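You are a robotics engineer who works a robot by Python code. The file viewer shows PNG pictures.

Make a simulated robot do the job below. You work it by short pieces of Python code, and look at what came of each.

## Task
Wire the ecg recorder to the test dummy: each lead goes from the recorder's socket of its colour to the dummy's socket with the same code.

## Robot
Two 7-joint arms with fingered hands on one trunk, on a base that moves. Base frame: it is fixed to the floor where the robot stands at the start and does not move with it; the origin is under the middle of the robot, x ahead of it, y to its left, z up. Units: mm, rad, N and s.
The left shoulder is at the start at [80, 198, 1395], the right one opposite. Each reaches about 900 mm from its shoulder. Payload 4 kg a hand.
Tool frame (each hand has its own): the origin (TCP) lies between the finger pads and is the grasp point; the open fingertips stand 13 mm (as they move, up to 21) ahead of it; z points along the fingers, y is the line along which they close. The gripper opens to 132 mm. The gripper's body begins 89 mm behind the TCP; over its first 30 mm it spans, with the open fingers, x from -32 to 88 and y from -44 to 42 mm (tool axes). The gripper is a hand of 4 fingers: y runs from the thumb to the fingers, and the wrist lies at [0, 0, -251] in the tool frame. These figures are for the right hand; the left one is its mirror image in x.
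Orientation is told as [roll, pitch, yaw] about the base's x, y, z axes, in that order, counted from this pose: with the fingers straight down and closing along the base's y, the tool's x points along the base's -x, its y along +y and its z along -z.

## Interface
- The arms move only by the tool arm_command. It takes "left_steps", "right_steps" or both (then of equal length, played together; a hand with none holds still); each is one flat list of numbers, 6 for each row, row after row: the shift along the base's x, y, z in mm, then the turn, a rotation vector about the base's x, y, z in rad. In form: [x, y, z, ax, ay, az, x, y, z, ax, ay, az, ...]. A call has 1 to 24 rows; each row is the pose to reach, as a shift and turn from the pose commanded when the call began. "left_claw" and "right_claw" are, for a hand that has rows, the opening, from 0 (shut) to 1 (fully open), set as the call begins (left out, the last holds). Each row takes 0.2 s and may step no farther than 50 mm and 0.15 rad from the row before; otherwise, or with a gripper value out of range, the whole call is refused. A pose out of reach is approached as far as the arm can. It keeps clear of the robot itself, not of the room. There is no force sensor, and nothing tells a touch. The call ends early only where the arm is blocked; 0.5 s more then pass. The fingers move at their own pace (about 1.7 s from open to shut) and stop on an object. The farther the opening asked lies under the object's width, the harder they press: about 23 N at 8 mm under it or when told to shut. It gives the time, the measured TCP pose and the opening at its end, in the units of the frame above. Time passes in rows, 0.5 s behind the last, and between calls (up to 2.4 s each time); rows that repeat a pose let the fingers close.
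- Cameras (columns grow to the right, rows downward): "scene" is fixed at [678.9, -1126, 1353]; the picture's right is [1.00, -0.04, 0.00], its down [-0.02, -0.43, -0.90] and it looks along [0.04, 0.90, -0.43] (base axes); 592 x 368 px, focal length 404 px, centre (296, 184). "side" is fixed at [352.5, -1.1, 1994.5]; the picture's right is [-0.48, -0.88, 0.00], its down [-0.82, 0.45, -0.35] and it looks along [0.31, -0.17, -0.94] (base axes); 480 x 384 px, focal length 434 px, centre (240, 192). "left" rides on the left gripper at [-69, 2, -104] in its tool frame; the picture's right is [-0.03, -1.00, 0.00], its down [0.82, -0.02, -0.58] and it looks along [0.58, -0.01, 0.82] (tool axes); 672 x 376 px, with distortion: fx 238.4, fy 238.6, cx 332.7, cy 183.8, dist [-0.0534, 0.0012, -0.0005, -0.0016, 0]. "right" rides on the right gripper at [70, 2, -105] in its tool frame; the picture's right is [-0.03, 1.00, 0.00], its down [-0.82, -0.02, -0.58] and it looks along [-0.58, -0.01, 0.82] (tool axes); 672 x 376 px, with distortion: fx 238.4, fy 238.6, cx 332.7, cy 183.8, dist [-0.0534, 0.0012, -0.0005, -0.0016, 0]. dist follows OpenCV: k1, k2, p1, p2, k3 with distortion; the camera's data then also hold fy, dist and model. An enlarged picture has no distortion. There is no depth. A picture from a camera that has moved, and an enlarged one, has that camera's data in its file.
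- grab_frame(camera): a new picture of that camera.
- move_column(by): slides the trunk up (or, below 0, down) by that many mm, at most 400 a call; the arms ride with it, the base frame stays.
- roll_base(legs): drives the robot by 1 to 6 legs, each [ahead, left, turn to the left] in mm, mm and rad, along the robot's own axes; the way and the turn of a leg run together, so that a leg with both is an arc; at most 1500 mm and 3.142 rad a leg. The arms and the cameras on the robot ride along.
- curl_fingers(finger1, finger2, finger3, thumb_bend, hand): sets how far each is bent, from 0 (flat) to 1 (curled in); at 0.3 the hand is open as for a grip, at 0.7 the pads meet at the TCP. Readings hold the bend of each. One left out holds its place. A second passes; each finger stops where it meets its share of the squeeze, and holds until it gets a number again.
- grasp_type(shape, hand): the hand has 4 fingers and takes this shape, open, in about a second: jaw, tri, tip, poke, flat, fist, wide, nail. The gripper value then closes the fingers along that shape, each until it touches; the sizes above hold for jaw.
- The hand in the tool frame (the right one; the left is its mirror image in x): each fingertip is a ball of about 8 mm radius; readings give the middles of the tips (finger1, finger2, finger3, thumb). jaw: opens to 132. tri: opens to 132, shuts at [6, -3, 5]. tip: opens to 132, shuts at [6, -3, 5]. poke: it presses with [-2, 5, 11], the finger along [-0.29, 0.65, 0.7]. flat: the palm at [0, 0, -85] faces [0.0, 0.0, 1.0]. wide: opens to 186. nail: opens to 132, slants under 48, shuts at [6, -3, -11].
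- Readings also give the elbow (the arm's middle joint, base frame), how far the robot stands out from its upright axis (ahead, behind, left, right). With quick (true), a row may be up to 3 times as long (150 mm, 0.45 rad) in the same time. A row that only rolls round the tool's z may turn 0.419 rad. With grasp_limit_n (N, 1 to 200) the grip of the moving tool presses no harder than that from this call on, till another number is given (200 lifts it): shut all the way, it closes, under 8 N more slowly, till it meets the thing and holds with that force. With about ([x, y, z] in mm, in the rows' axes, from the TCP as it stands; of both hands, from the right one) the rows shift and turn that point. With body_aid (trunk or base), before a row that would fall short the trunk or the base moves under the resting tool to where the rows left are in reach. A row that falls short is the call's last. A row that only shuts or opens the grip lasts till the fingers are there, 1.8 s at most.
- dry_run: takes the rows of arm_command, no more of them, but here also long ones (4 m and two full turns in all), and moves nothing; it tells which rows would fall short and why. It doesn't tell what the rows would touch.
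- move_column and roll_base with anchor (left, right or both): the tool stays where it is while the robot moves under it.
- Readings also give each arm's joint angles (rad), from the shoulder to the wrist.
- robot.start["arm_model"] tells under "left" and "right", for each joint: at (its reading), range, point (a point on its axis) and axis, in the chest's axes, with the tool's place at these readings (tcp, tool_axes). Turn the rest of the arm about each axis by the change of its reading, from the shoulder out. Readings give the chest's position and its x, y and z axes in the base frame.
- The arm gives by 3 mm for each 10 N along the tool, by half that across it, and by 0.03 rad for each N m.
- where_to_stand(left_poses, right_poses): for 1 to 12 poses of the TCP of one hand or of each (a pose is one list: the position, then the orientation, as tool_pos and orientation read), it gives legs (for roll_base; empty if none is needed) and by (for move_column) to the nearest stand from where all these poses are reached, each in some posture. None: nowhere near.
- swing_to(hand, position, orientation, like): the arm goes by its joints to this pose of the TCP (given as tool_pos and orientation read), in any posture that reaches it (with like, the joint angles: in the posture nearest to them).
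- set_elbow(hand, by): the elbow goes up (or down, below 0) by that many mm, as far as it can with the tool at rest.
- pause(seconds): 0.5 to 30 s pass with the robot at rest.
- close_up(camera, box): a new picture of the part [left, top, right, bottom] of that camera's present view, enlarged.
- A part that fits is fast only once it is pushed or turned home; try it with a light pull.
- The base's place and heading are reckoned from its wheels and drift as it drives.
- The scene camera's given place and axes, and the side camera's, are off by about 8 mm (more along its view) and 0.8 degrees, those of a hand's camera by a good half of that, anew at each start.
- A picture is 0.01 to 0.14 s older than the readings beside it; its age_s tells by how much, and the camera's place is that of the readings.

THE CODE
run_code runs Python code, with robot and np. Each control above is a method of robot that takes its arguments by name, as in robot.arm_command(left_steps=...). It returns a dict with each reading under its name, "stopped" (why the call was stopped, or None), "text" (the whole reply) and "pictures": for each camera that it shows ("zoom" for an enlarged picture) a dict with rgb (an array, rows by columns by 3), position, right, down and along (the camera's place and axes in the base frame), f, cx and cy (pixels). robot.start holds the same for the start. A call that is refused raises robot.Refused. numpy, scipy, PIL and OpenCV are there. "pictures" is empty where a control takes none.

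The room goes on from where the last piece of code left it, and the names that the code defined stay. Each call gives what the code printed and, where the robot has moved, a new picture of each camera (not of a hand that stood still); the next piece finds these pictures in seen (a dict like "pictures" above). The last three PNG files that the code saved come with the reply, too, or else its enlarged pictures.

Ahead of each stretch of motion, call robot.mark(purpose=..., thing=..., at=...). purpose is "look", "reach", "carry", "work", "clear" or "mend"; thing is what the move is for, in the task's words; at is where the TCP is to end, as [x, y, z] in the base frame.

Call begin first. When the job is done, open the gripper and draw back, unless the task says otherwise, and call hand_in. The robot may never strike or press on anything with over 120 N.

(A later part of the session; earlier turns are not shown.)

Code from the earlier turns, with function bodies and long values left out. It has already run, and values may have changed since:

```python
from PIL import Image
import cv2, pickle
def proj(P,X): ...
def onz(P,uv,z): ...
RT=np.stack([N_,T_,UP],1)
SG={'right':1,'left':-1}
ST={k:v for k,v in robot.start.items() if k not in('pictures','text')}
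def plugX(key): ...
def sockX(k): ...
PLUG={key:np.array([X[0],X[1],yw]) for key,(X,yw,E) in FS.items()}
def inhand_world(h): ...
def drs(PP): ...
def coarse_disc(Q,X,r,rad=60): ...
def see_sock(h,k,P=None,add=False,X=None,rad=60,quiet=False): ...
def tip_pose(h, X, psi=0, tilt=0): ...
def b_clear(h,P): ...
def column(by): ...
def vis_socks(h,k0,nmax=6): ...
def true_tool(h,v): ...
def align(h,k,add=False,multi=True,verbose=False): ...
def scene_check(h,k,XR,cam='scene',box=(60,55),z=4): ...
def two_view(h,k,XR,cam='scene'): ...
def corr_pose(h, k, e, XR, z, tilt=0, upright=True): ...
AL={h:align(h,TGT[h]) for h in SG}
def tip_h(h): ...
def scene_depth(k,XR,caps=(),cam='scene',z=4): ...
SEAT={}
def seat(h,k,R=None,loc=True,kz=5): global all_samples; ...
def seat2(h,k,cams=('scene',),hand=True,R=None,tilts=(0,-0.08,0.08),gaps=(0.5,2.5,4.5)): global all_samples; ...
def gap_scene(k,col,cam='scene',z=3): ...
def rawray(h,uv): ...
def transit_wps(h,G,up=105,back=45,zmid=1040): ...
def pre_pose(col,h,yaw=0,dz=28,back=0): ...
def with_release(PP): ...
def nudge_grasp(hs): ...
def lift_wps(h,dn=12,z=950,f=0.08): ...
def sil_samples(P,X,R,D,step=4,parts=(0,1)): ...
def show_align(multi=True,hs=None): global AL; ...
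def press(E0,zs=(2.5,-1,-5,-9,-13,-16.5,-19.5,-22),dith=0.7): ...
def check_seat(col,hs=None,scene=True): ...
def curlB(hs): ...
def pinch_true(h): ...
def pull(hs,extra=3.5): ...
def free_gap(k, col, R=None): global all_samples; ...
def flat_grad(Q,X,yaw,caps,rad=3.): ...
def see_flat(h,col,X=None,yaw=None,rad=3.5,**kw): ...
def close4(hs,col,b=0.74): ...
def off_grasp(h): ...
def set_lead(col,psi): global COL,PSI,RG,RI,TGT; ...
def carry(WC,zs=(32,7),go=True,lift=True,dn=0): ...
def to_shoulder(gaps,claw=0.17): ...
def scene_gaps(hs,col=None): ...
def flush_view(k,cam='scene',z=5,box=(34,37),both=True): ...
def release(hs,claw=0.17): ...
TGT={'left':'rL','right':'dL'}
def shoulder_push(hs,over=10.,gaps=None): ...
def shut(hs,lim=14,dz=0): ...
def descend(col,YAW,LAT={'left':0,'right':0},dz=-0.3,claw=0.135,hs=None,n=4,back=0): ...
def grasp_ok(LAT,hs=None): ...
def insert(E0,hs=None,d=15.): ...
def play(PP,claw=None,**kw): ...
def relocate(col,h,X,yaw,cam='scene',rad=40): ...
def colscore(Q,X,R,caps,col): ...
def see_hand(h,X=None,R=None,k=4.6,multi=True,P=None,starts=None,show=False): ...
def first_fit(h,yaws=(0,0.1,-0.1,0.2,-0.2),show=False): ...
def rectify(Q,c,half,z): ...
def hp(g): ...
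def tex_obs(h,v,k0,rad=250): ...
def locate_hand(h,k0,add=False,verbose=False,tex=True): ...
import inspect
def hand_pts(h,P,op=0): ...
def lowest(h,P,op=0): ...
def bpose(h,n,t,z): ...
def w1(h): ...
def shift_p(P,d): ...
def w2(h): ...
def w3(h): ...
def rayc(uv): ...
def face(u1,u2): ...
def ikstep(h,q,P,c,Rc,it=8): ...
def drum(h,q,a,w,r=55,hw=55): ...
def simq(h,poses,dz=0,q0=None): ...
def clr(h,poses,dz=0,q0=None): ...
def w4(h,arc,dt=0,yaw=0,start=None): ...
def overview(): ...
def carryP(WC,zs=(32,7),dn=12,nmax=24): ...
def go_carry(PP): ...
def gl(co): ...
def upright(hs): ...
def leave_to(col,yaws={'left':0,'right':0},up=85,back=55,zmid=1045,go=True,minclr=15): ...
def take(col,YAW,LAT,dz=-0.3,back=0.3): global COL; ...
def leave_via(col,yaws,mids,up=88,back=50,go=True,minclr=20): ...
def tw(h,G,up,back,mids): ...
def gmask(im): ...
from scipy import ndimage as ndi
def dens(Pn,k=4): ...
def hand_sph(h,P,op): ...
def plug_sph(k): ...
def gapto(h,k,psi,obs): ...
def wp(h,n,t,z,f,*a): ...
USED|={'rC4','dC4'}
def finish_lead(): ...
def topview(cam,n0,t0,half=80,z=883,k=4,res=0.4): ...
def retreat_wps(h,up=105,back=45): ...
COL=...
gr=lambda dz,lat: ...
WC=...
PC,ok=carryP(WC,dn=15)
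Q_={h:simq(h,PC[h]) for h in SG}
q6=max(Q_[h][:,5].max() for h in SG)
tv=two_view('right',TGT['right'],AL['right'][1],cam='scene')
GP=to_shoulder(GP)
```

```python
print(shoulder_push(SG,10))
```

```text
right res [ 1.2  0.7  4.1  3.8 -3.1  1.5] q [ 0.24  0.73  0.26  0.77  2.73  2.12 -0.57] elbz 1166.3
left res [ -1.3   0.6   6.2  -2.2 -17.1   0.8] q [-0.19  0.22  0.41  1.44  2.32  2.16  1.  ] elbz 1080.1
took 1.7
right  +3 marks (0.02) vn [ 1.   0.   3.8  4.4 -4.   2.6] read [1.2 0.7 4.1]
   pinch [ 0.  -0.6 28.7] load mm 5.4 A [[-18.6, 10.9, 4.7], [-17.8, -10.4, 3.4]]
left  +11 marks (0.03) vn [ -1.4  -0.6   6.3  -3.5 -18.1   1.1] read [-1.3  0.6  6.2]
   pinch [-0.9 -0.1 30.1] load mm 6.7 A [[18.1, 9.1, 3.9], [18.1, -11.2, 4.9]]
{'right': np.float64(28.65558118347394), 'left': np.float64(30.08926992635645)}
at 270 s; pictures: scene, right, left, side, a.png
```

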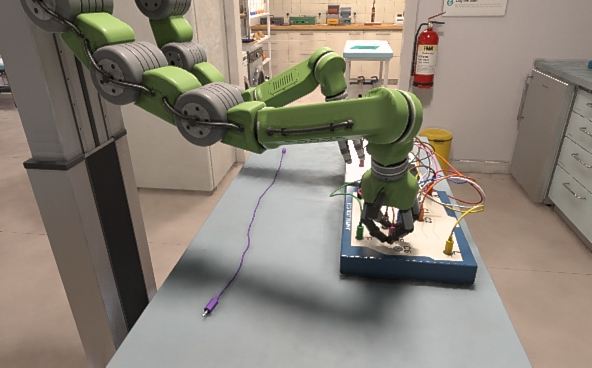

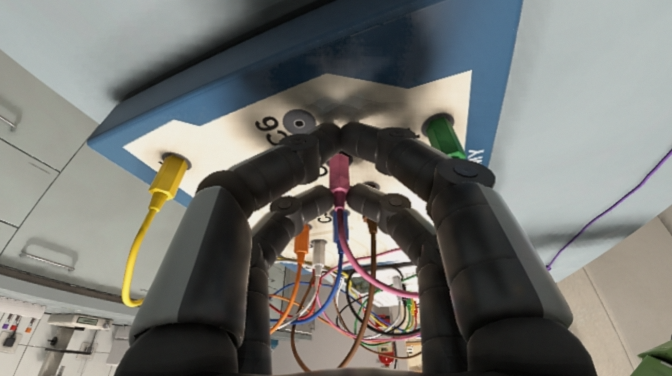

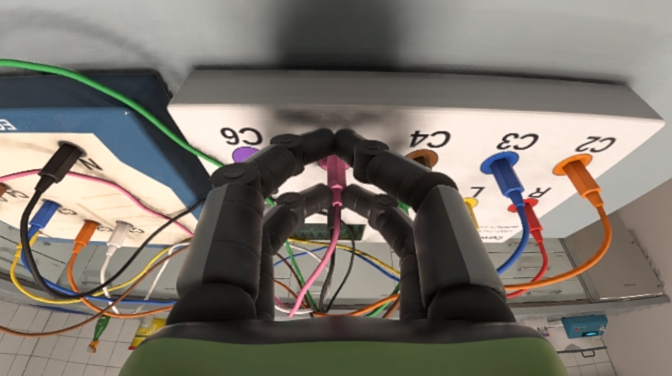

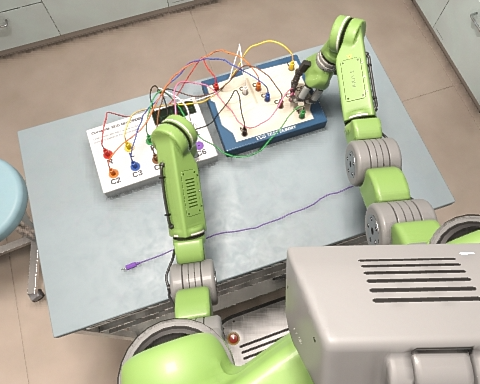

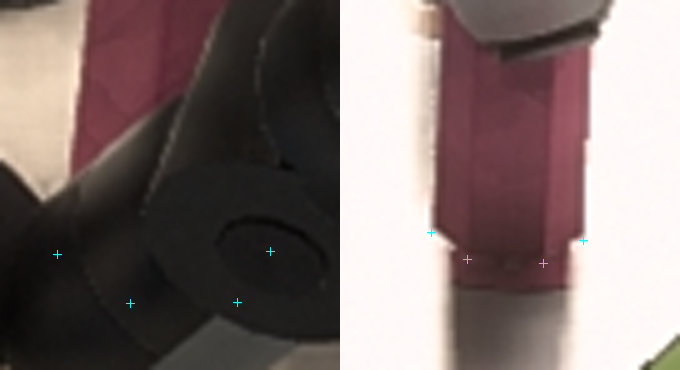

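```python
print(check_seat(COL,list(SG),scene=False))
Image.fromarray(flush_view('dC5','side',z=8,box=(22,24))).save('b.png')
```

```text
right  +3 marks (0.02) vn [ 1.   0.   3.8  4.4 -4.   2.6] read [1.2 0.7 4.1]
   SEAT dC5 gap 0.46 tilt [-0.014, -0.003] inl 83 88 [(0.5, 83), (1.4, 82), (1.5, 82), (4.8, 74), (5.1, 72)] pinch (n,t,z) [-0.2 -0.6 29.6]
   tips [ 9.5 21.1 22.1  9. ]
left  +11 marks (0.03) vn [ -1.4  -0.6   6.3  -3.5 -18.2   1.2] read [-1.3  0.6  6.2]
   SEAT rC5 gap 2.04 tilt [-0.013, -0.031] inl 86 94 [(-1.2, 62), (-1.3, 64), (2.0, 86), (2.3, 78), (5.9, 70)] pinch (n,t,z) [-1.   1.  30.7]
   tips [10.  23.2 22.2  9.9]
{'right': np.float64(0.45656702028941254), 'left': np.float64(2.0354273733572654)}
at 270 s; pictures: a.png, b.png
```

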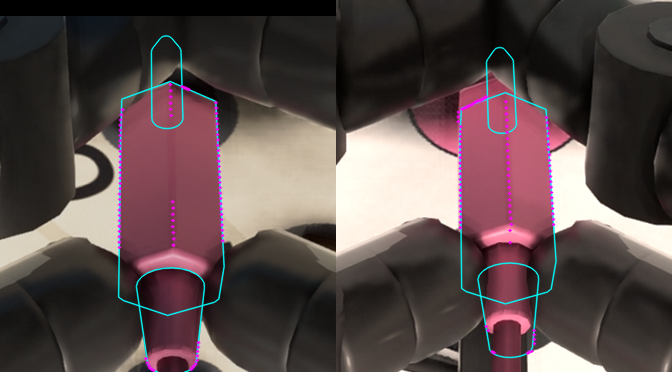

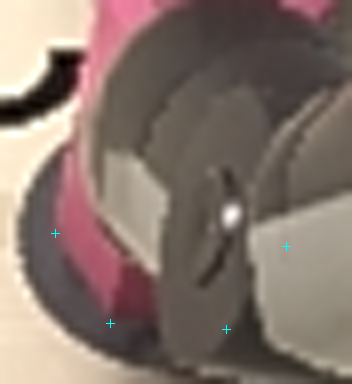

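```python
USED|={'rC5','dC5'}
SEAT['rC5']=(sockX('rC5'),SEAT['rC5'][1])
print(finish_lead())
```

```text
right res [ 1.6  1.4 -1.   1.   4.9  0.8] q [ 0.23  0.72  0.28  0.78  2.71  2.15 -0.58] elbz 1169.0
left res [-0.4  0.1 -1.2 -0.3 -3.3  3.5] q [-0.19  0.22  0.42  1.43  2.3   2.2   0.98] elbz 1080.7
right  +2 marks (0.02) vn [ 0.9  0.4 -1.7  0.8  4.5  2.1] read [ 1.6  1.4 -1. ]
   arm held back by 0.0 pinch z 31.0
left  +13 marks (0.03) vn [-1.2 -0.4 -1.3 -0.  -5.   2.8] read [-0.4  0.1 -1.2]
   arm held back by 0.8 pinch z 31.5
None
at 271 s; pictures: scene, side, b.png
```

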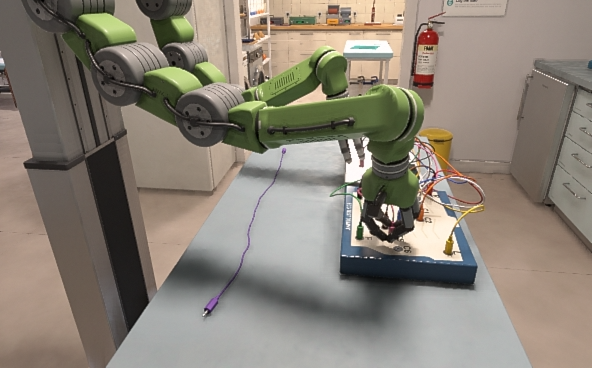

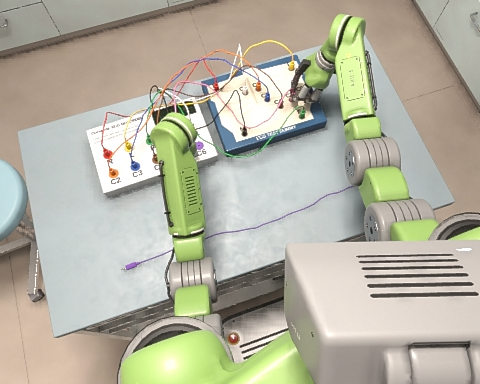

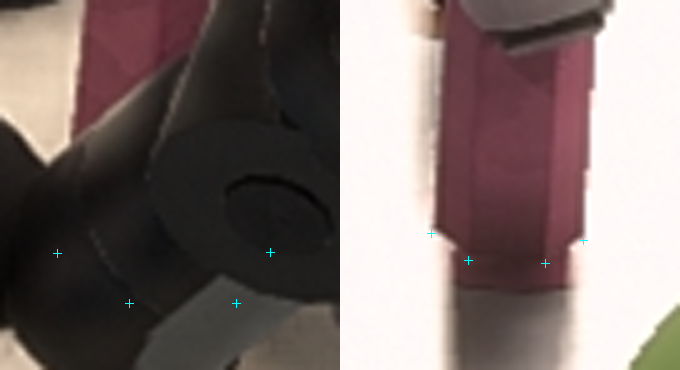

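```python
print(check_seat(COL,['right'],scene=False)); print(ST['right_fingertips'])
a=flush_view('dC5','side',z=8,box=(22,24))
b=flush_view('dC4','side',z=8,box=(22,24)); c_=flush_view('dC3','side',z=8,box=(22,24))
Image.fromarray(np.hstack([a,b,c_])).save('b.png')
```

```text
right  +2 marks (0.02) vn [ 0.9  0.4 -1.7  0.8  4.5  2.1] read [ 1.6  1.4 -1. ]
   SEAT dC5 gap 3.3 tilt [-0.003, 0.001] inl 81 100 [(0.0, 54), (1.6, 61), (3.3, 81), (3.3, 78), (4.8, 59)] pinch (n,t,z) [ 0.4 -0.6 31.1]
   tips [12.1 22.6 23.6 11.3]
{'right': np.float64(3.296828721764996)}
[[17.5, 7.0, 5.0], [-17.9, 8.5, 5.4], [-17.6, -9.6, 4.2], [18.4, -6.1, 5.5]]
at 271 s; pictures: a.png, b.png
```

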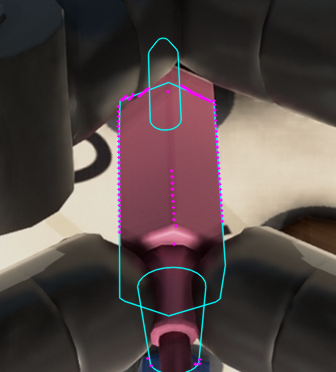

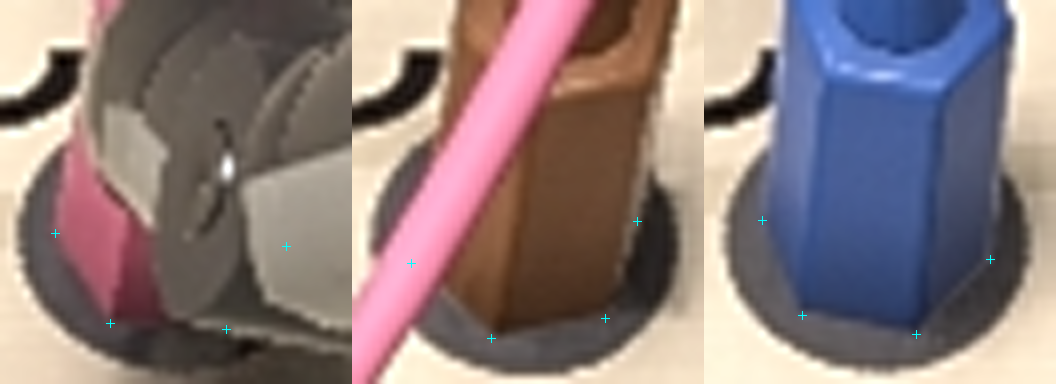

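```python
SEAT['dC5']=(sockX('dC5'),SEAT['dC5'][1])
hb=pull(['right'],2.0)
v1=flush_view('dC5','side',z=8,box=(22,24))
if hb['right']>0.4:
    release(SG); print(check_seat(COL,list(SG),scene=False))
    v1=np.hstack([v1[:370],flush_view('dC5','side',z=8,box=(22,24))[:370],flush_view('dC5'),flush_view('rC5')])
Image.fromarray(v1).save('b.png')
```

```text
right res [ 1.2  1.9 -2.4  0.8  5.   1.1] q [ 0.23  0.72  0.28  0.78  2.7   2.16 -0.58] elbz 1169.0
right  +2 marks (0.01) vn [ 0.8  0.4 -2.5  0.3  4.2  1.6] read [ 1.2  1.9 -2.4]
   arm held back by 0.9 pinch z 32.1
right open 22.1
left open 22.8
right dC5 +5 marks (0.09) vn [ 1.2  0.6 -1.5  1.   3.7  0.7] read [ 1.5  2.1 -1. ]
   SEAT dC5 gap 0.6 tilt [0.016, 0.009] inl 179 204 [(0.6, 179), (-0.0, 121), (3.5, 83), (3.6, 58), (3.9, 73)] pinch (n,t,z) [ 0.3  0.3 30.9]
   tips [12.5 22.7 23.  12.7]
left rC5 +9 marks (0.03) vn [-1.1  1.1 -0.7  0.1 -3.   3.3] read [-0.5  1.2 -0.1]
   SEAT rC5 gap 0.54 tilt [-0.056, -0.016] inl 140 173 [(0.5, 140), (0.3, 133), (1.1, 114), (3.1, 87), (6.7, 74)] pinch (n,t,z) [-1.1  1.3 30.7]
   tips [11.2 22.4 23.1 12.4]
{'right': np.float64(0.5970248880495319), 'left': np.float64(0.5359163858698821)}
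at 275 s; pictures: scene, right, left, side, a.png, b.png
```

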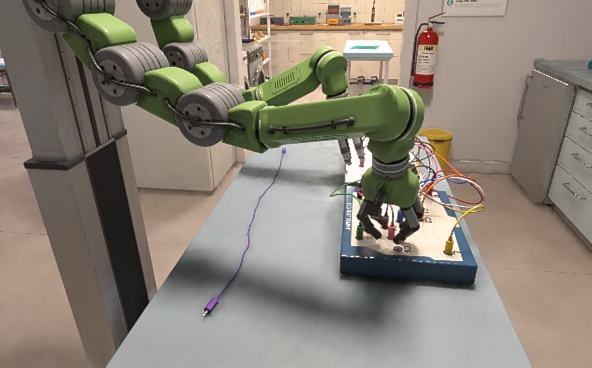

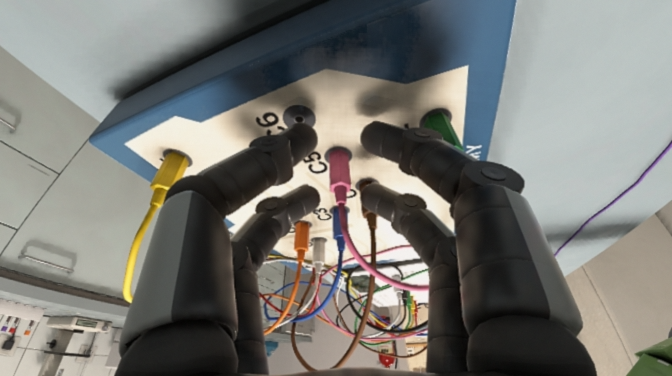

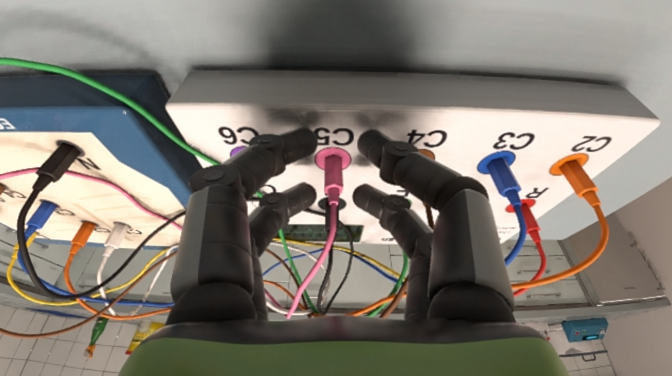

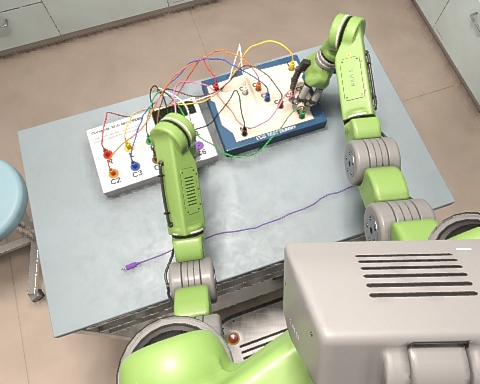

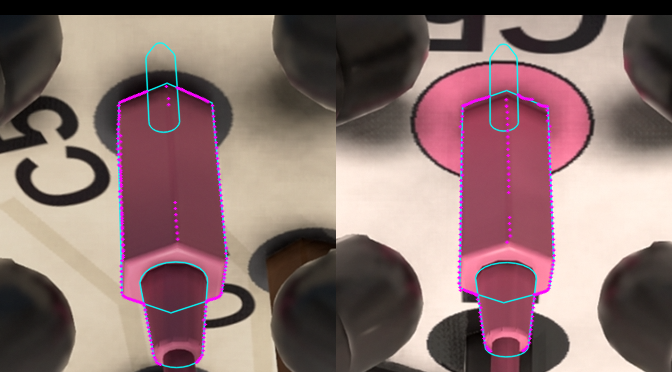

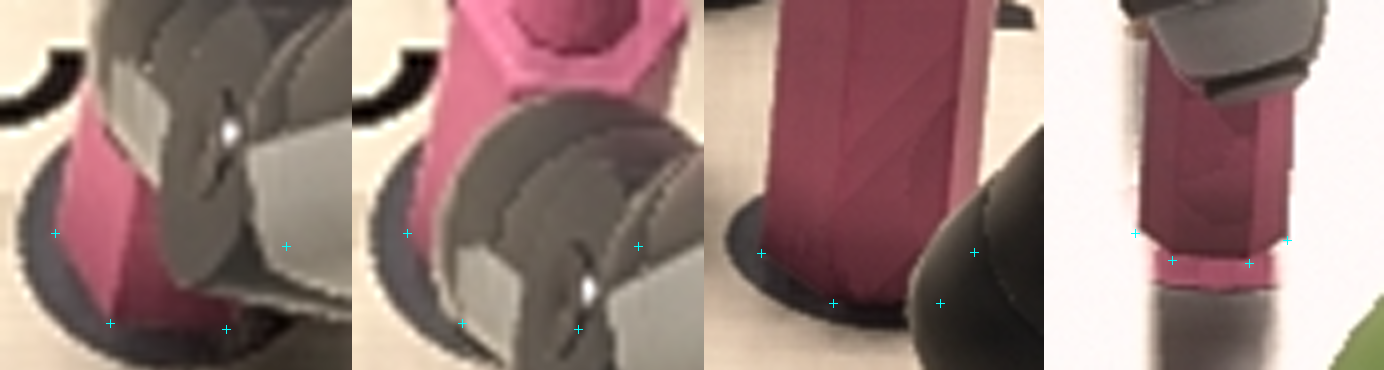

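```python
ims=[]
for h,cam_ in (('right','scene'),('left','side')):
    ims.append(cv2.resize(relocate('purple',h,plugX(('purple',h))[0],PLUG['purple',h][2],cam=cam_),(280,280)))
Image.fromarray(np.hstack(ims)).save('a.png')
STRAIGHT={'right':True}
YAW={'left':-0.02,'right':0.04}
MID={'left':[(790,0.45,1025,0.3,0.22),(725,0.85,980,0.72,0.14),(660,1,945,0.97,0.02)],'right':[(850,0.4,1050,0.25,0.22),(750,0.85,990,0.7,0.18),(660,1,945,0.97,0.02)]}
leave_via('purple',YAW,MID,go=False)
```

```text
purple right [ 632.2 -499.6  886.6] -11.7 94 0.25
purple left [642.2 266.2 886.4] 3.0 68 0.21
21 ['every row is in reach']
right [210, 211, 212, 212, 196, 174, 150, 128, 115, 104, 93, 83, 74, 64, 55, 47, 41, 36, 33, 31, 30] q6 2.61 q3 1.04
left [118, 108, 94, 84, 73, 63, 55, 51, 49, 48, 49, 50, 51, 53, 55, 58, 59, 61, 64, 68, 70] q6 2.75 q3 1.39
at 275 s; pictures: scene, side, a.png
```

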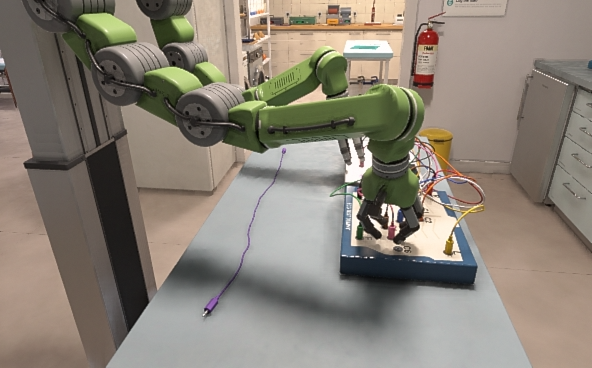

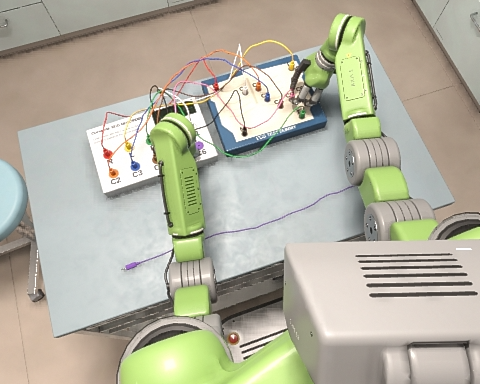

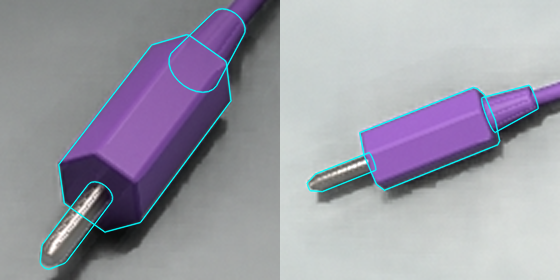

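```python
if leave_via('purple',YAW,MID):
    COL='purple'; SEE={h:see_flat(h,'purple') for h in SG}
    Image.fromarray(np.hstack([SEE[h][2] for h in SG])).save('b.png')
    Av,Bv=overview()
    Image.fromarray(np.hstack([flush_view(k) for k in ('dC5','rC5','dF','dC4')])).save('c.png')
```

```text
21 ['every row is in reach']
right [210, 211, 212, 212, 196, 174, 150, 128, 115, 104, 93, 83, 74, 64, 55, 47, 41, 36, 33, 31, 30] q6 2.61 q3 1.04
left [118, 108, 94, 84, 73, 63, 55, 51, 49, 48, 49, 50, 51, 53, 55, 58, 59, 61, 64, 68, 70] q6 2.75 q3 1.39
right res [-0.1  1.2 -1.1  1.1 -0.  -0.3] q [-0.05 -0.42  0.78  1.17  1.13  2.19 -0.67] elbz 1059.3
left res [-1.1  1.3 -1.6  3.1 -5.8 -2.5] q [-0.4  -0.61  1.29  0.67  1.04  2.46 -0.59] elbz 1110.0
right purple d [ 1.  -0.9  0.1] zsize 0.4 yaw -12.2 242 0.3 pinch in plug [-21.9  -1.5  28.9]
left purple d [ 1.2 -1.2  0.1] zsize 0.6 yaw 2.7 225 0.26 pinch in plug [-20.6   1.4  28.3]
at 279 s; pictures: scene, right, left, side, b.png, a.png, c.png
```

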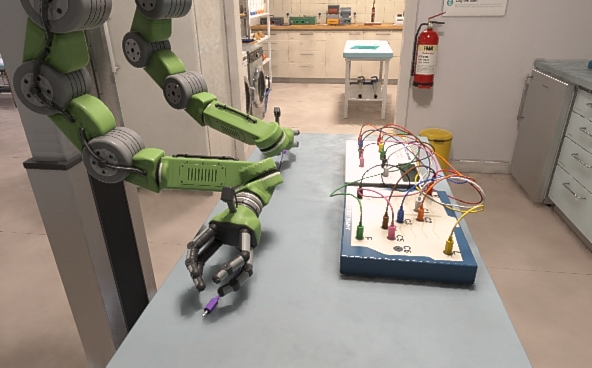

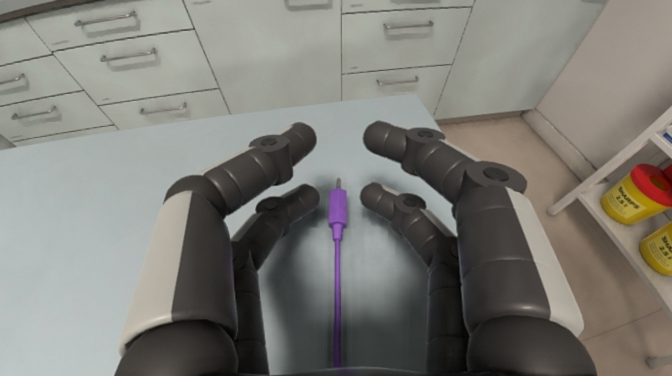

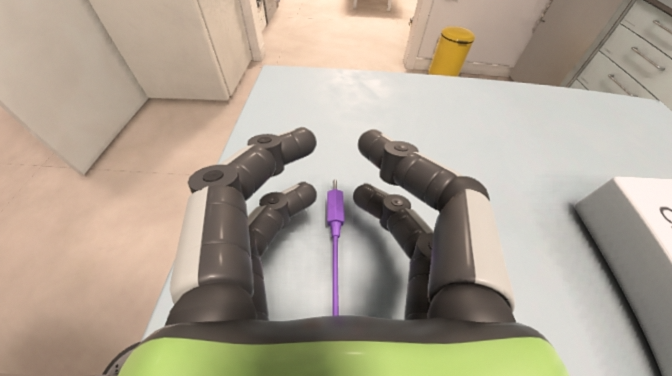

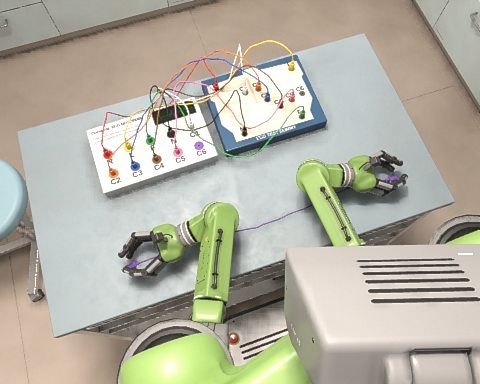

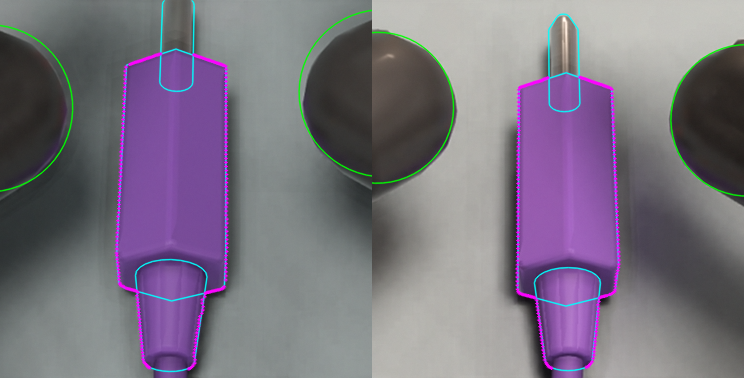

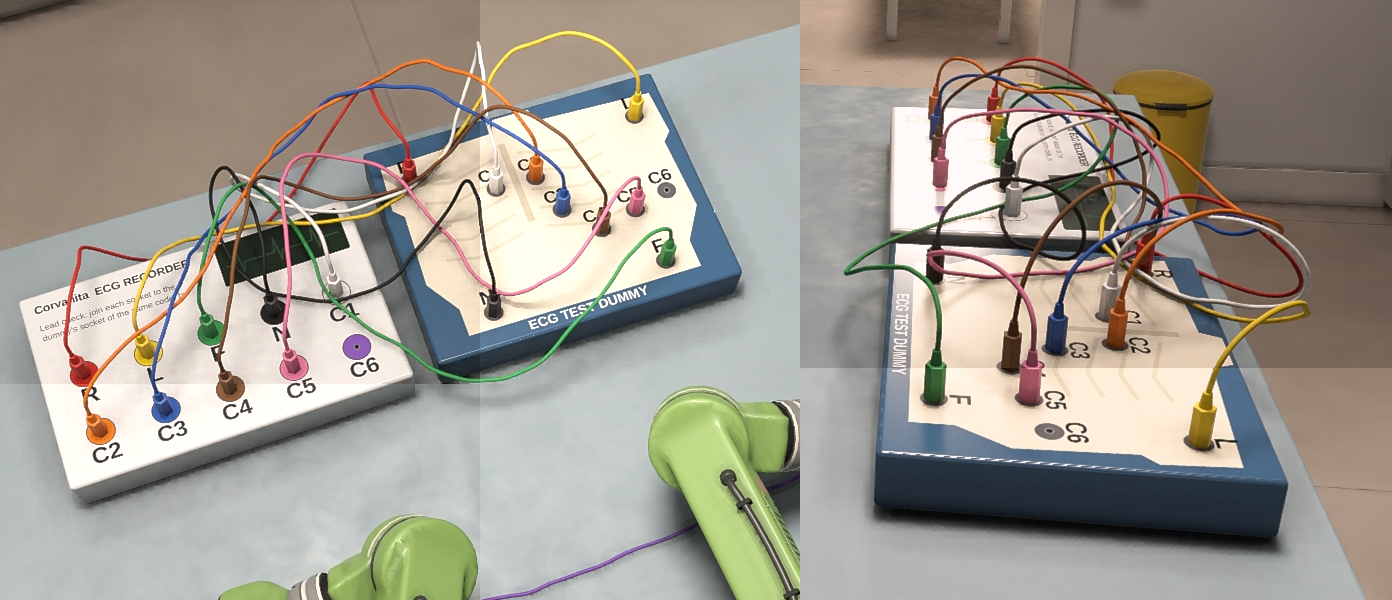

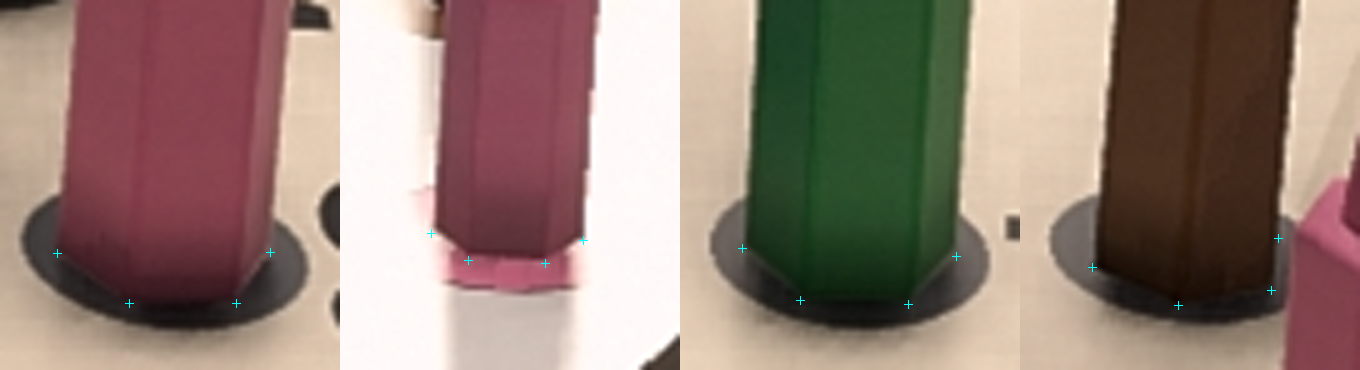

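```python
mA=gmask(Av['rgb']); dB=ndi.distance_transform_edt(~gmask(Bv['rgb'])); GC=[]
for y_ in range(300,380,8):
    xs=np.where(mA[y_,330:450])[0]+330
    if not len(xs): continue
    uv=(xs.mean()+.5,y_+.5); zz=np.arange(900,1010,1.); Xs=np.array([onz(Av,uv,z_) for z_ in zz]); u_=proj(Bv,Xs); dd=dB[np.clip(u_[:,1].astype(int),0,dB.shape[0]-1),np.clip(u_[:,0].astype(int),0,dB.shape[1]-1)]
    print(y_,[(X_@RT).round().tolist() for X_ in Xs[dd<0.6][::4]])
LAT={'left':0,'right':0}
take('purple',YAW,LAT,back=0.3)
```

```text
300 []
308 []
316 []
324 []
332 []
340 []
348 []
356 [[864.0, -59.0, 925.0]]
364 [[855.0, -65.0, 923.0]]
372 [[852.0, -79.0, 902.0], [843.0, -77.0, 921.0]]
right res [ 0.4  1.2 -0.9 -0.6  3.  -1.8] q [-0.05 -0.36  0.72  1.1   1.16  2.16 -0.58] elbz 1054.5
left res [-1.1  0.7 -1.   0.4 -5.3  3.9] q [-0.41 -0.54  1.19  0.65  1.09  2.42 -0.5 ] elbz 1100.2
right purple d [-1.  -0.7  0. ] zsize 0.2 yaw -12.0 257 0.21 pinch in plug [-23.6   0.2   1.4]
   off [-1.37  0.85 -0.2 ]
left purple d [0.4 0.4 0.1] zsize 0.5 yaw 2.5 240 0.86 pinch in plug [-22.4   0.3   1.6]
   off [-0.8   0.32 -0.2 ]
right res [ 0.3  0.8 -1.2 -0.4  2.5 -2.2] q [-0.05 -0.36  0.72  1.1   1.16  2.16 -0.58] elbz 1054.5
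left res [-0.6  0.2 -1.6 -0.7 -5.2  3.9] q [-0.41 -0.53  1.19  0.65  1.09  2.42 -0.5 ] elbz 1102.0
right [[18.2, 6.1, 4.4], [-18.3, 12.6, 3.6], [-17.8, -11.5, 5.1], [18.4, -4.3, 4.0]]
left [[-17.8, 5.5, 4.1], [18.3, 13.0, 4.6], [17.5, -11.0, 4.7], [-17.8, -4.5, 4.2]]
right inl 115/144 along -22.7 ecc 0.6 theta 73.1 side 1.5 roll 1 tip [-8.01  1.01 39.69]
left inl 111/135 along -22.3 ecc 1.6 theta 72.0 side -0.5 roll -2 tip [ 8.19  0.31 39.66]
at 283 s; pictures: scene, right, left, side, a.png, b.png
```

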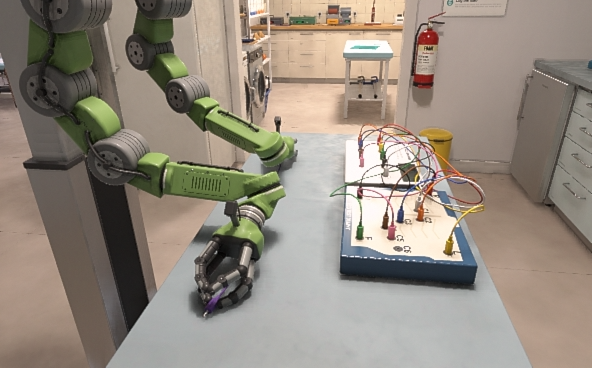

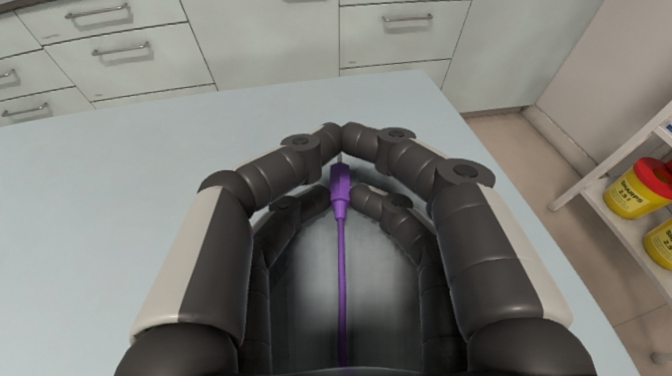

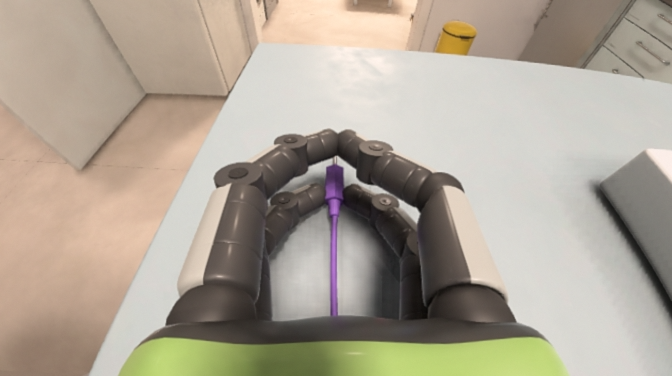

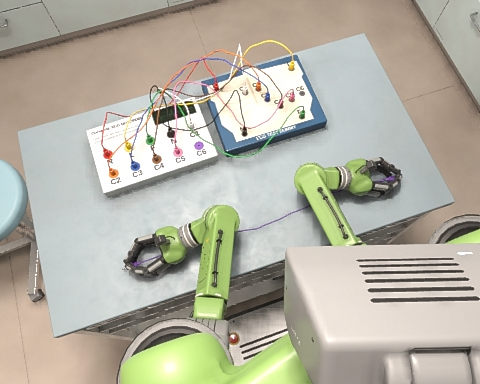

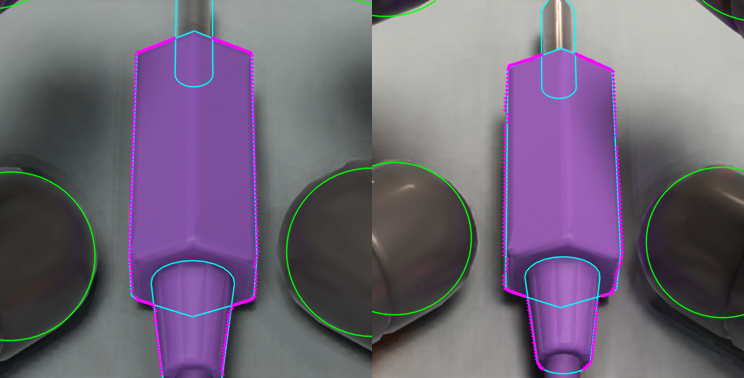

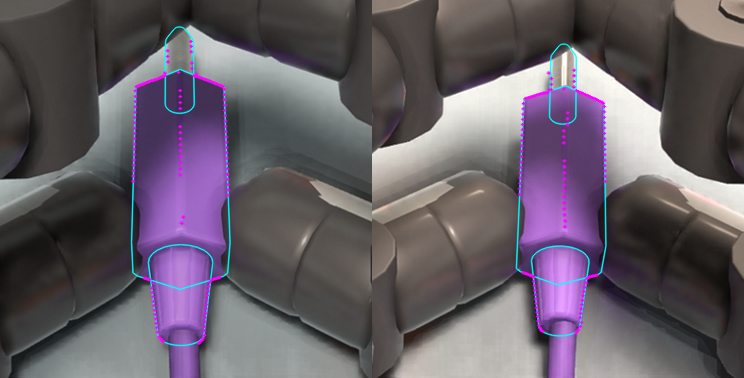

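```python
set_lead('purple',{'left':0.,'right':0.95})
WC={'left':[(795,215,1040,.4,0.18),(915,165,1118,.85,0.2),(990,95,1135,1,0.1),(908,0,1085,1,0.12)],'right':[(795,-445,1045,.4,0.2),(915,-415,1115,.85,0.2),(995,-375,1125,1,0.1),(962,-345,1070,1,0.08)]}
PC,ok=carryP(WC,dn=15)
Q_={h:simq(h,PC[h]) for h in SG}; q6=max(Q_[h][:,5].max() for h in SG); print(q6,Q_['right'].max(0).round(2),Q_['right'].min(0).round(2))
if ok and q6<2.8 and min(min(clr(h,PC[h])) for h in SG)>=20 and go_carry(PC): show_align()
```

```text
sep [716, 710, 704, 698, 692, 685, 678, 671, 662, 653, 644, 635, 625, 614, 602, 587, 565, 525, 482, 444, 410, 378, 350, 345, 340, 337, 336, 336]
right clr [32, 29, 28, 30, 35, 45, 57, 72, 86, 99, 113, 126] q end [ 0.27  0.73  0.18  0.95  2.67  2.14 -0.33]
left clr [70, 68, 64, 60, 58, 53, 53, 60, 69, 80, 89, 98] q end [-0.31  0.37  0.25  1.47  2.24  2.25  1.05]
28 ['every row is in reach']
2.758657277260531 [ 0.34  1.    1.03  1.25  2.67  2.67 -0.33] [-0.05 -0.42  0.18  0.82  1.14  2.14 -0.99]
left res [ 0.4 -0.2 -0.7 -1.3  0.6  3.3] q [-0.31  0.25  0.48  1.33  2.28  2.18  1.1 ] elbz 1094.8
right res [ 1.5  0.2 -1.4  1.3 -2.1  2.1] q [ 0.27  0.68  0.25  0.92  2.68  2.12 -0.33] elbz 1158.8
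right  +6 marks (0.05) vn [ 0.6 -0.2 -2.5  0.9 -1.8  1.8] read [ 1.5  0.2 -1.4]
right inl 119/144 along -23.0 ecc 1.1 theta 71.4 side 0.5 roll 2 tip [-7.25  0.47 39.81]
   TIP-SOCK (n,t,z) [ 0.72 -0.91  4.23] axis [-0.002, -0.033]
   B clear [4.3 4.9]
left  +21 marks (0.03) vn [-1.2 -1.  -0.6  0.  -1.8  4.6] read [ 0.4 -0.2 -0.7]
left inl 120/137 along -22.3 ecc 1.4 theta 72.0 side -0.7 roll -2 tip [ 7.97  0.29 39.6 ]
   TIP-SOCK (n,t,z) [-1.17 -1.11  6.41] axis [0.001, 0.003]
   B clear [3.8 3.6]
at 290 s; pictures: scene, right, left, side, a.png
```

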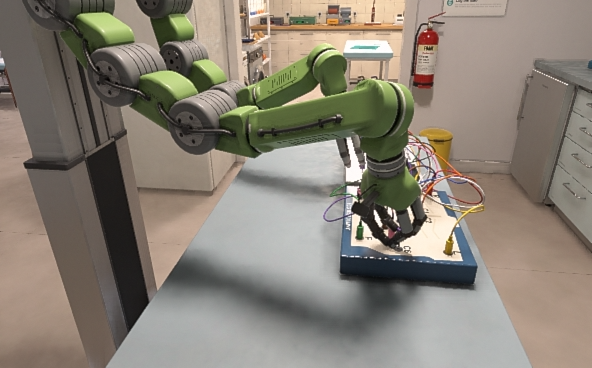

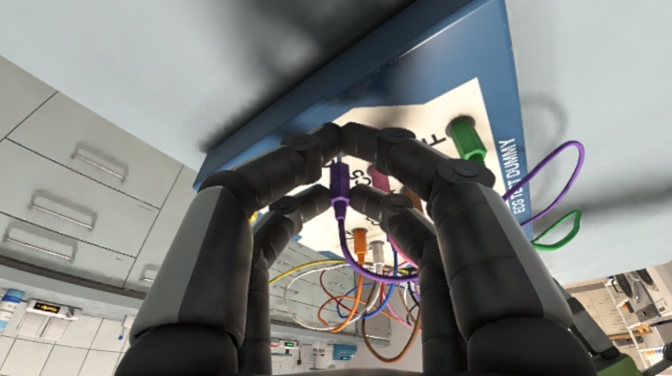

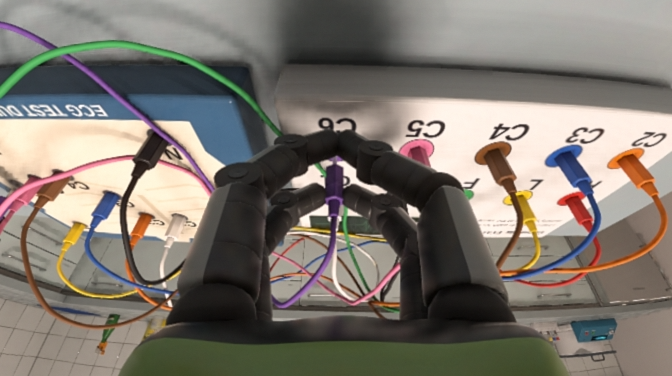

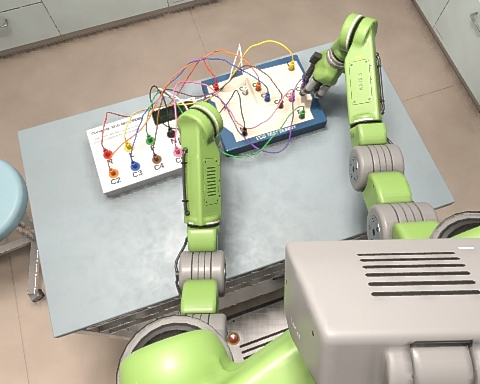

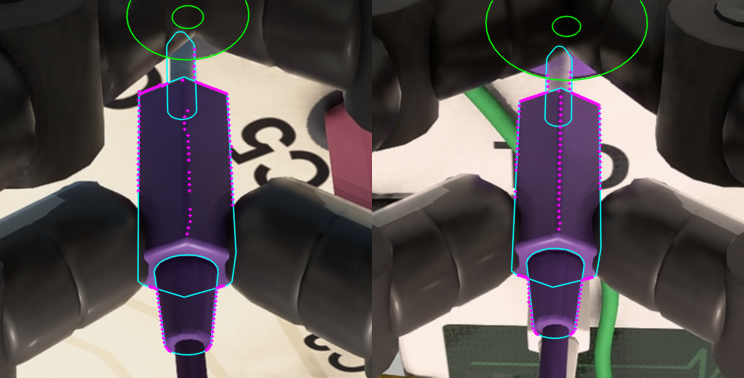

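```python
tv=two_view('right',TGT['right'],AL['right'][1],cam='scene'); tv2=two_view('right',TGT['right'],AL['right'][1],cam='side'); Image.fromarray(np.hstack([tv[2],tv2[2]])).save('b.png')
if np.linalg.norm((tv[0]-AL['right'][0])[:2])<1.0 and np.linalg.norm((tv2[0]-AL['right'][0])[:2])<1.2:
    GP,g1,g2=insert(AL); print(GP,g1,g2)
```

```text
2view right 4 TIP-SOCK [ 0.82 -0.76  4.13] axis [-0.0, -0.029] disc px [0.12 0.14]
   2view right 8 TIP-SOCK [ 0.88 -0.73  3.9 ] axis [-0.006, -0.037] disc px [ 0.05 -0.07]
right res [  0.4   0.5   2.8   2.6 -10.2   0.7] q [ 0.28  0.7   0.21  0.9   2.76  2.05 -0.3 ] elbz 1151.6
left res [  0.6  -0.3   3.6  -1.4 -12.5   3.1] q [-0.31  0.25  0.44  1.33  2.34  2.1   1.15] elbz 1089.5
right  +8 marks (0.05) vn [  0.6  -0.    2.6   2.7 -10.8  -0.2] read [0.4 0.5 2.8]
   gap about 5.5 load 5.1 B [7.4 7.8]
left  +13 marks (0.04) vn [ -0.9  -0.3   4.3  -1.4 -14.1   4.1] read [ 0.6 -0.3  3.6]
   gap about 5.3 load 4.9 B [7.5 7.3]
right  +8 marks (0.05) vn [  0.6  -0.    2.6   2.7 -10.8  -0.2] read [0.4 0.5 2.8]
   SEAT dC6 gap 5.3 tilt [0.004, -0.008] inl 124 126 [(1.6, 75), (2.9, 95), (3.8, 85), (5.3, 124), (5.3, 124)] pinch (n,t,z) [-1.  -0.5 27.3]
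   tips [ 7.4 19.9 18.7  7.8]
left  +13 marks (0.04) vn [ -0.9  -0.3   4.3  -1.4 -14.1   4.1] read [ 0.6 -0.3  3.6]
   SEAT rC6 gap 5.15 tilt [-0.017, -0.021] inl 125 137 [(0.4, 81), (2.6, 96), (3.8, 93), (5.2, 125), (5.2, 124)] pinch (n,t,z) [-1.2  1.1 27.5]
   tips [ 7.5 19.8 19.2  7.3]
{'right': np.float64(5.297886535230759), 'left': np.float64(5.151698287044496)} {'right': np.float64(5.467959500190955), 'left': np.float64(5.308656681898992)} {'right': np.float64(5.297886535230759), 'left': np.float64(5.151698287044496)}
at 292 s; pictures: scene, right, left, side, b.png, a.png
```

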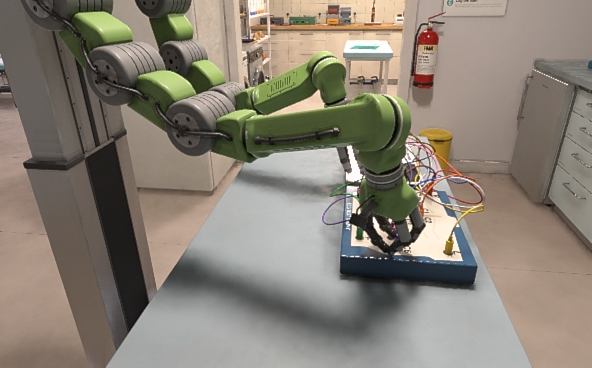

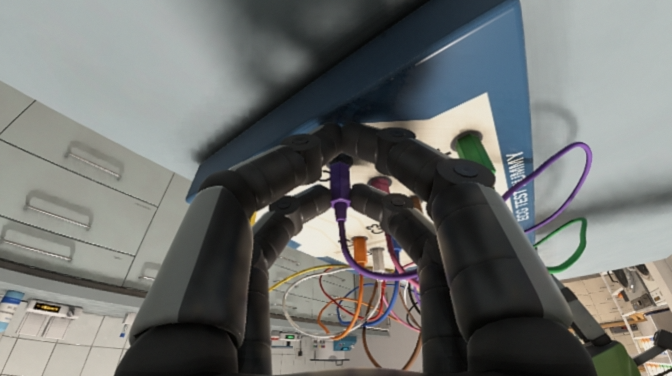

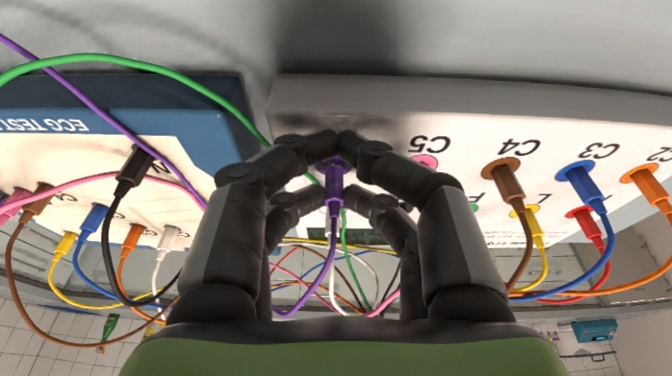

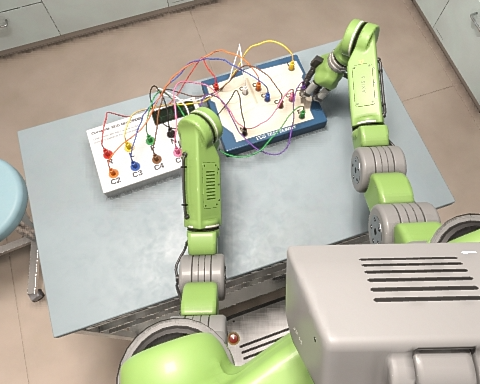

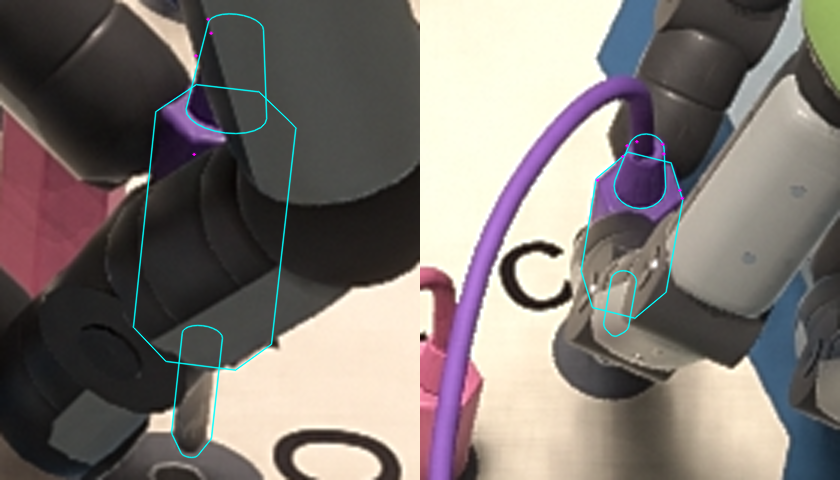

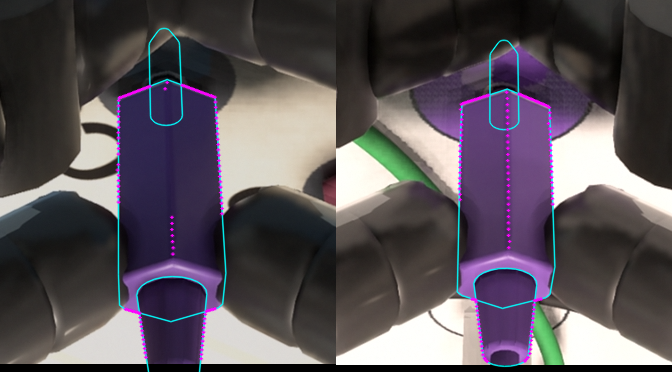

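```python
GP=to_shoulder(GP); print(GP)
```

```text
right res [ 1.3  0.2 -0.4  3.7 -0.3  0.8] q [ 0.28  0.71  0.23  0.89  2.71  2.12 -0.34] elbz 1164.1
left res [ 0.1 -0.5 -0.5  0.7  0.7  2.1] q [-0.31  0.26  0.47  1.32  2.28  2.17  1.1 ] elbz 1094.1
right dC6 +4 marks (0.12) vn [ 1.4  0.5 -2.3  1.9  0.1  1.5] read [ 1.3  0.2 -0.4]
   SEAT dC6 gap 5.27 tilt [-0.002, -0.011] inl 166 174 [(0.2, 97), (2.8, 127), (4.9, 140), (5.3, 166), (5.3, 166)] pinch (n,t,z) [-0.   1.1 39.9]
   tips [20.3 32.  31.8 20.4]
left rC6 +17 marks (0.03) vn [-0.  -0.7 -0.7  0.2 -1.2  0.5] read [ 0.1 -0.5 -0.5]
   SEAT rC6 gap 4.63 tilt [-0.031, -0.019] inl 141 175 [(-0.1, 92), (1.1, 115), (3.1, 118), (4.6, 139), (4.6, 141)] pinch (n,t,z) [ 0.9  0.6 38.9]
   tips [19.4 30.7 31.1 19.3]
{'right': np.float64(5.266726794327269), 'left': np.float64(4.6285867261582325)}
at 294 s; pictures: scene, right, left, side, a.png
```

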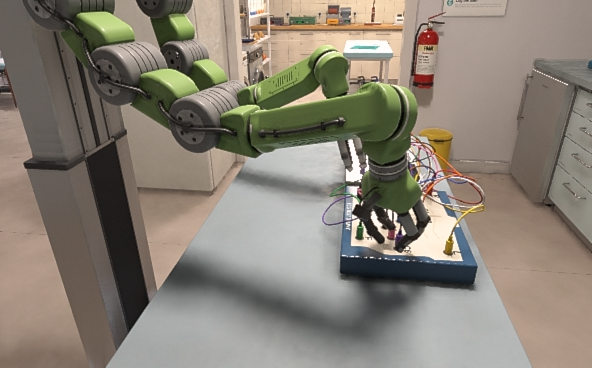

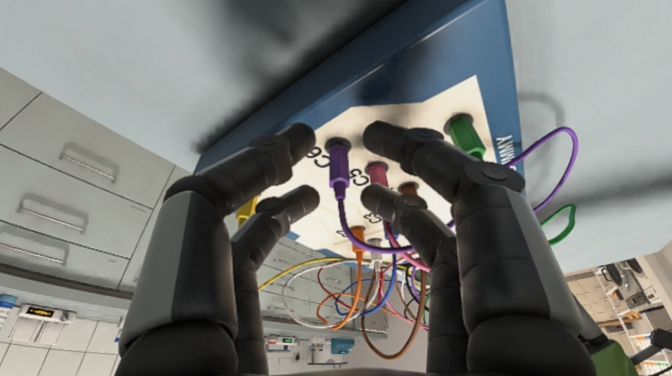

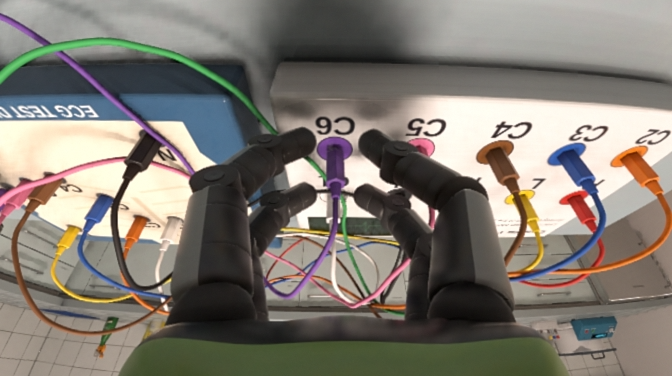

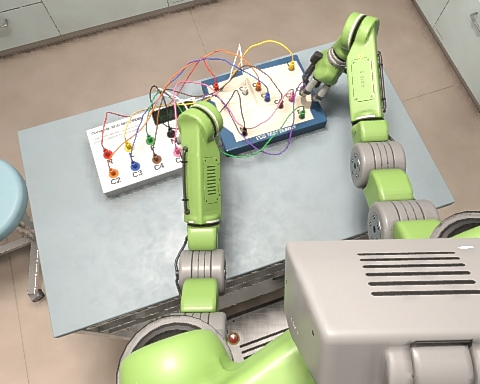

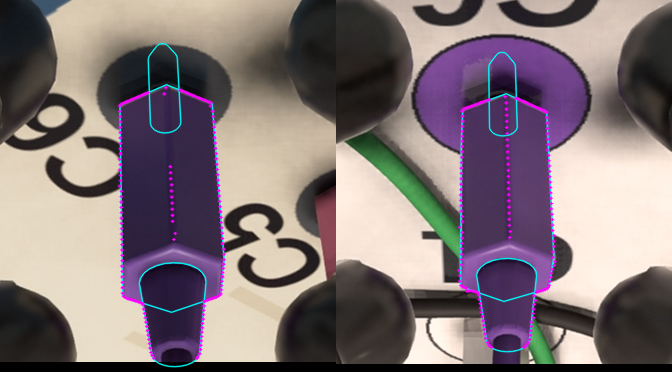

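```python
src=inspect.getsource(shoulder_push).replace("PP[h]=[shift(h,cen),shift(h,cen),","PP[h]=[shift(h,cen),shift(h,cen),shift(h,cen),")
exec(src)
print(shoulder_push(SG,10))
Image.fromarray(np.hstack([flush_view(TGT[h],'side',z=8,box=(22,24)) for h in SG])).save('b.png')
```

```text
right res [  2.4   0.5   7.3   4.3 -14.4   2.3] q [ 0.28  0.72  0.21  0.88  2.75  2.07 -0.32] elbz 1159.3
left res [  1.7   0.2   9.7  -5.6 -16.5   2.5] q [-0.32  0.26  0.44  1.33  2.31  2.12  1.14] elbz 1094.2
took 2.7
right  +7 marks (0.03) vn [  1.4   0.1   7.3   3.9 -14.    1.5] read [2.4 0.5 7.3]
   pinch [ 0.2 -0.2 32.9] load mm 9.6 A [[-18.0, 9.4, 5.3], [-17.7, -7.8, 4.6]]
left  +13 marks (0.04) vn [  0.3  -0.3   9.1  -5.6 -18.9   1. ] read [1.7 0.2 9.7]
   pinch [-0.1  0.4 33.3] load mm 9.8 A [[18.3, 7.8, 5.0], [18.5, -8.1, 4.3]]
{'right': np.float64(32.91605744741071), 'left': np.float64(33.26636146621297)}
at 296 s; pictures: scene, right, left, side, a.png, b.png
```

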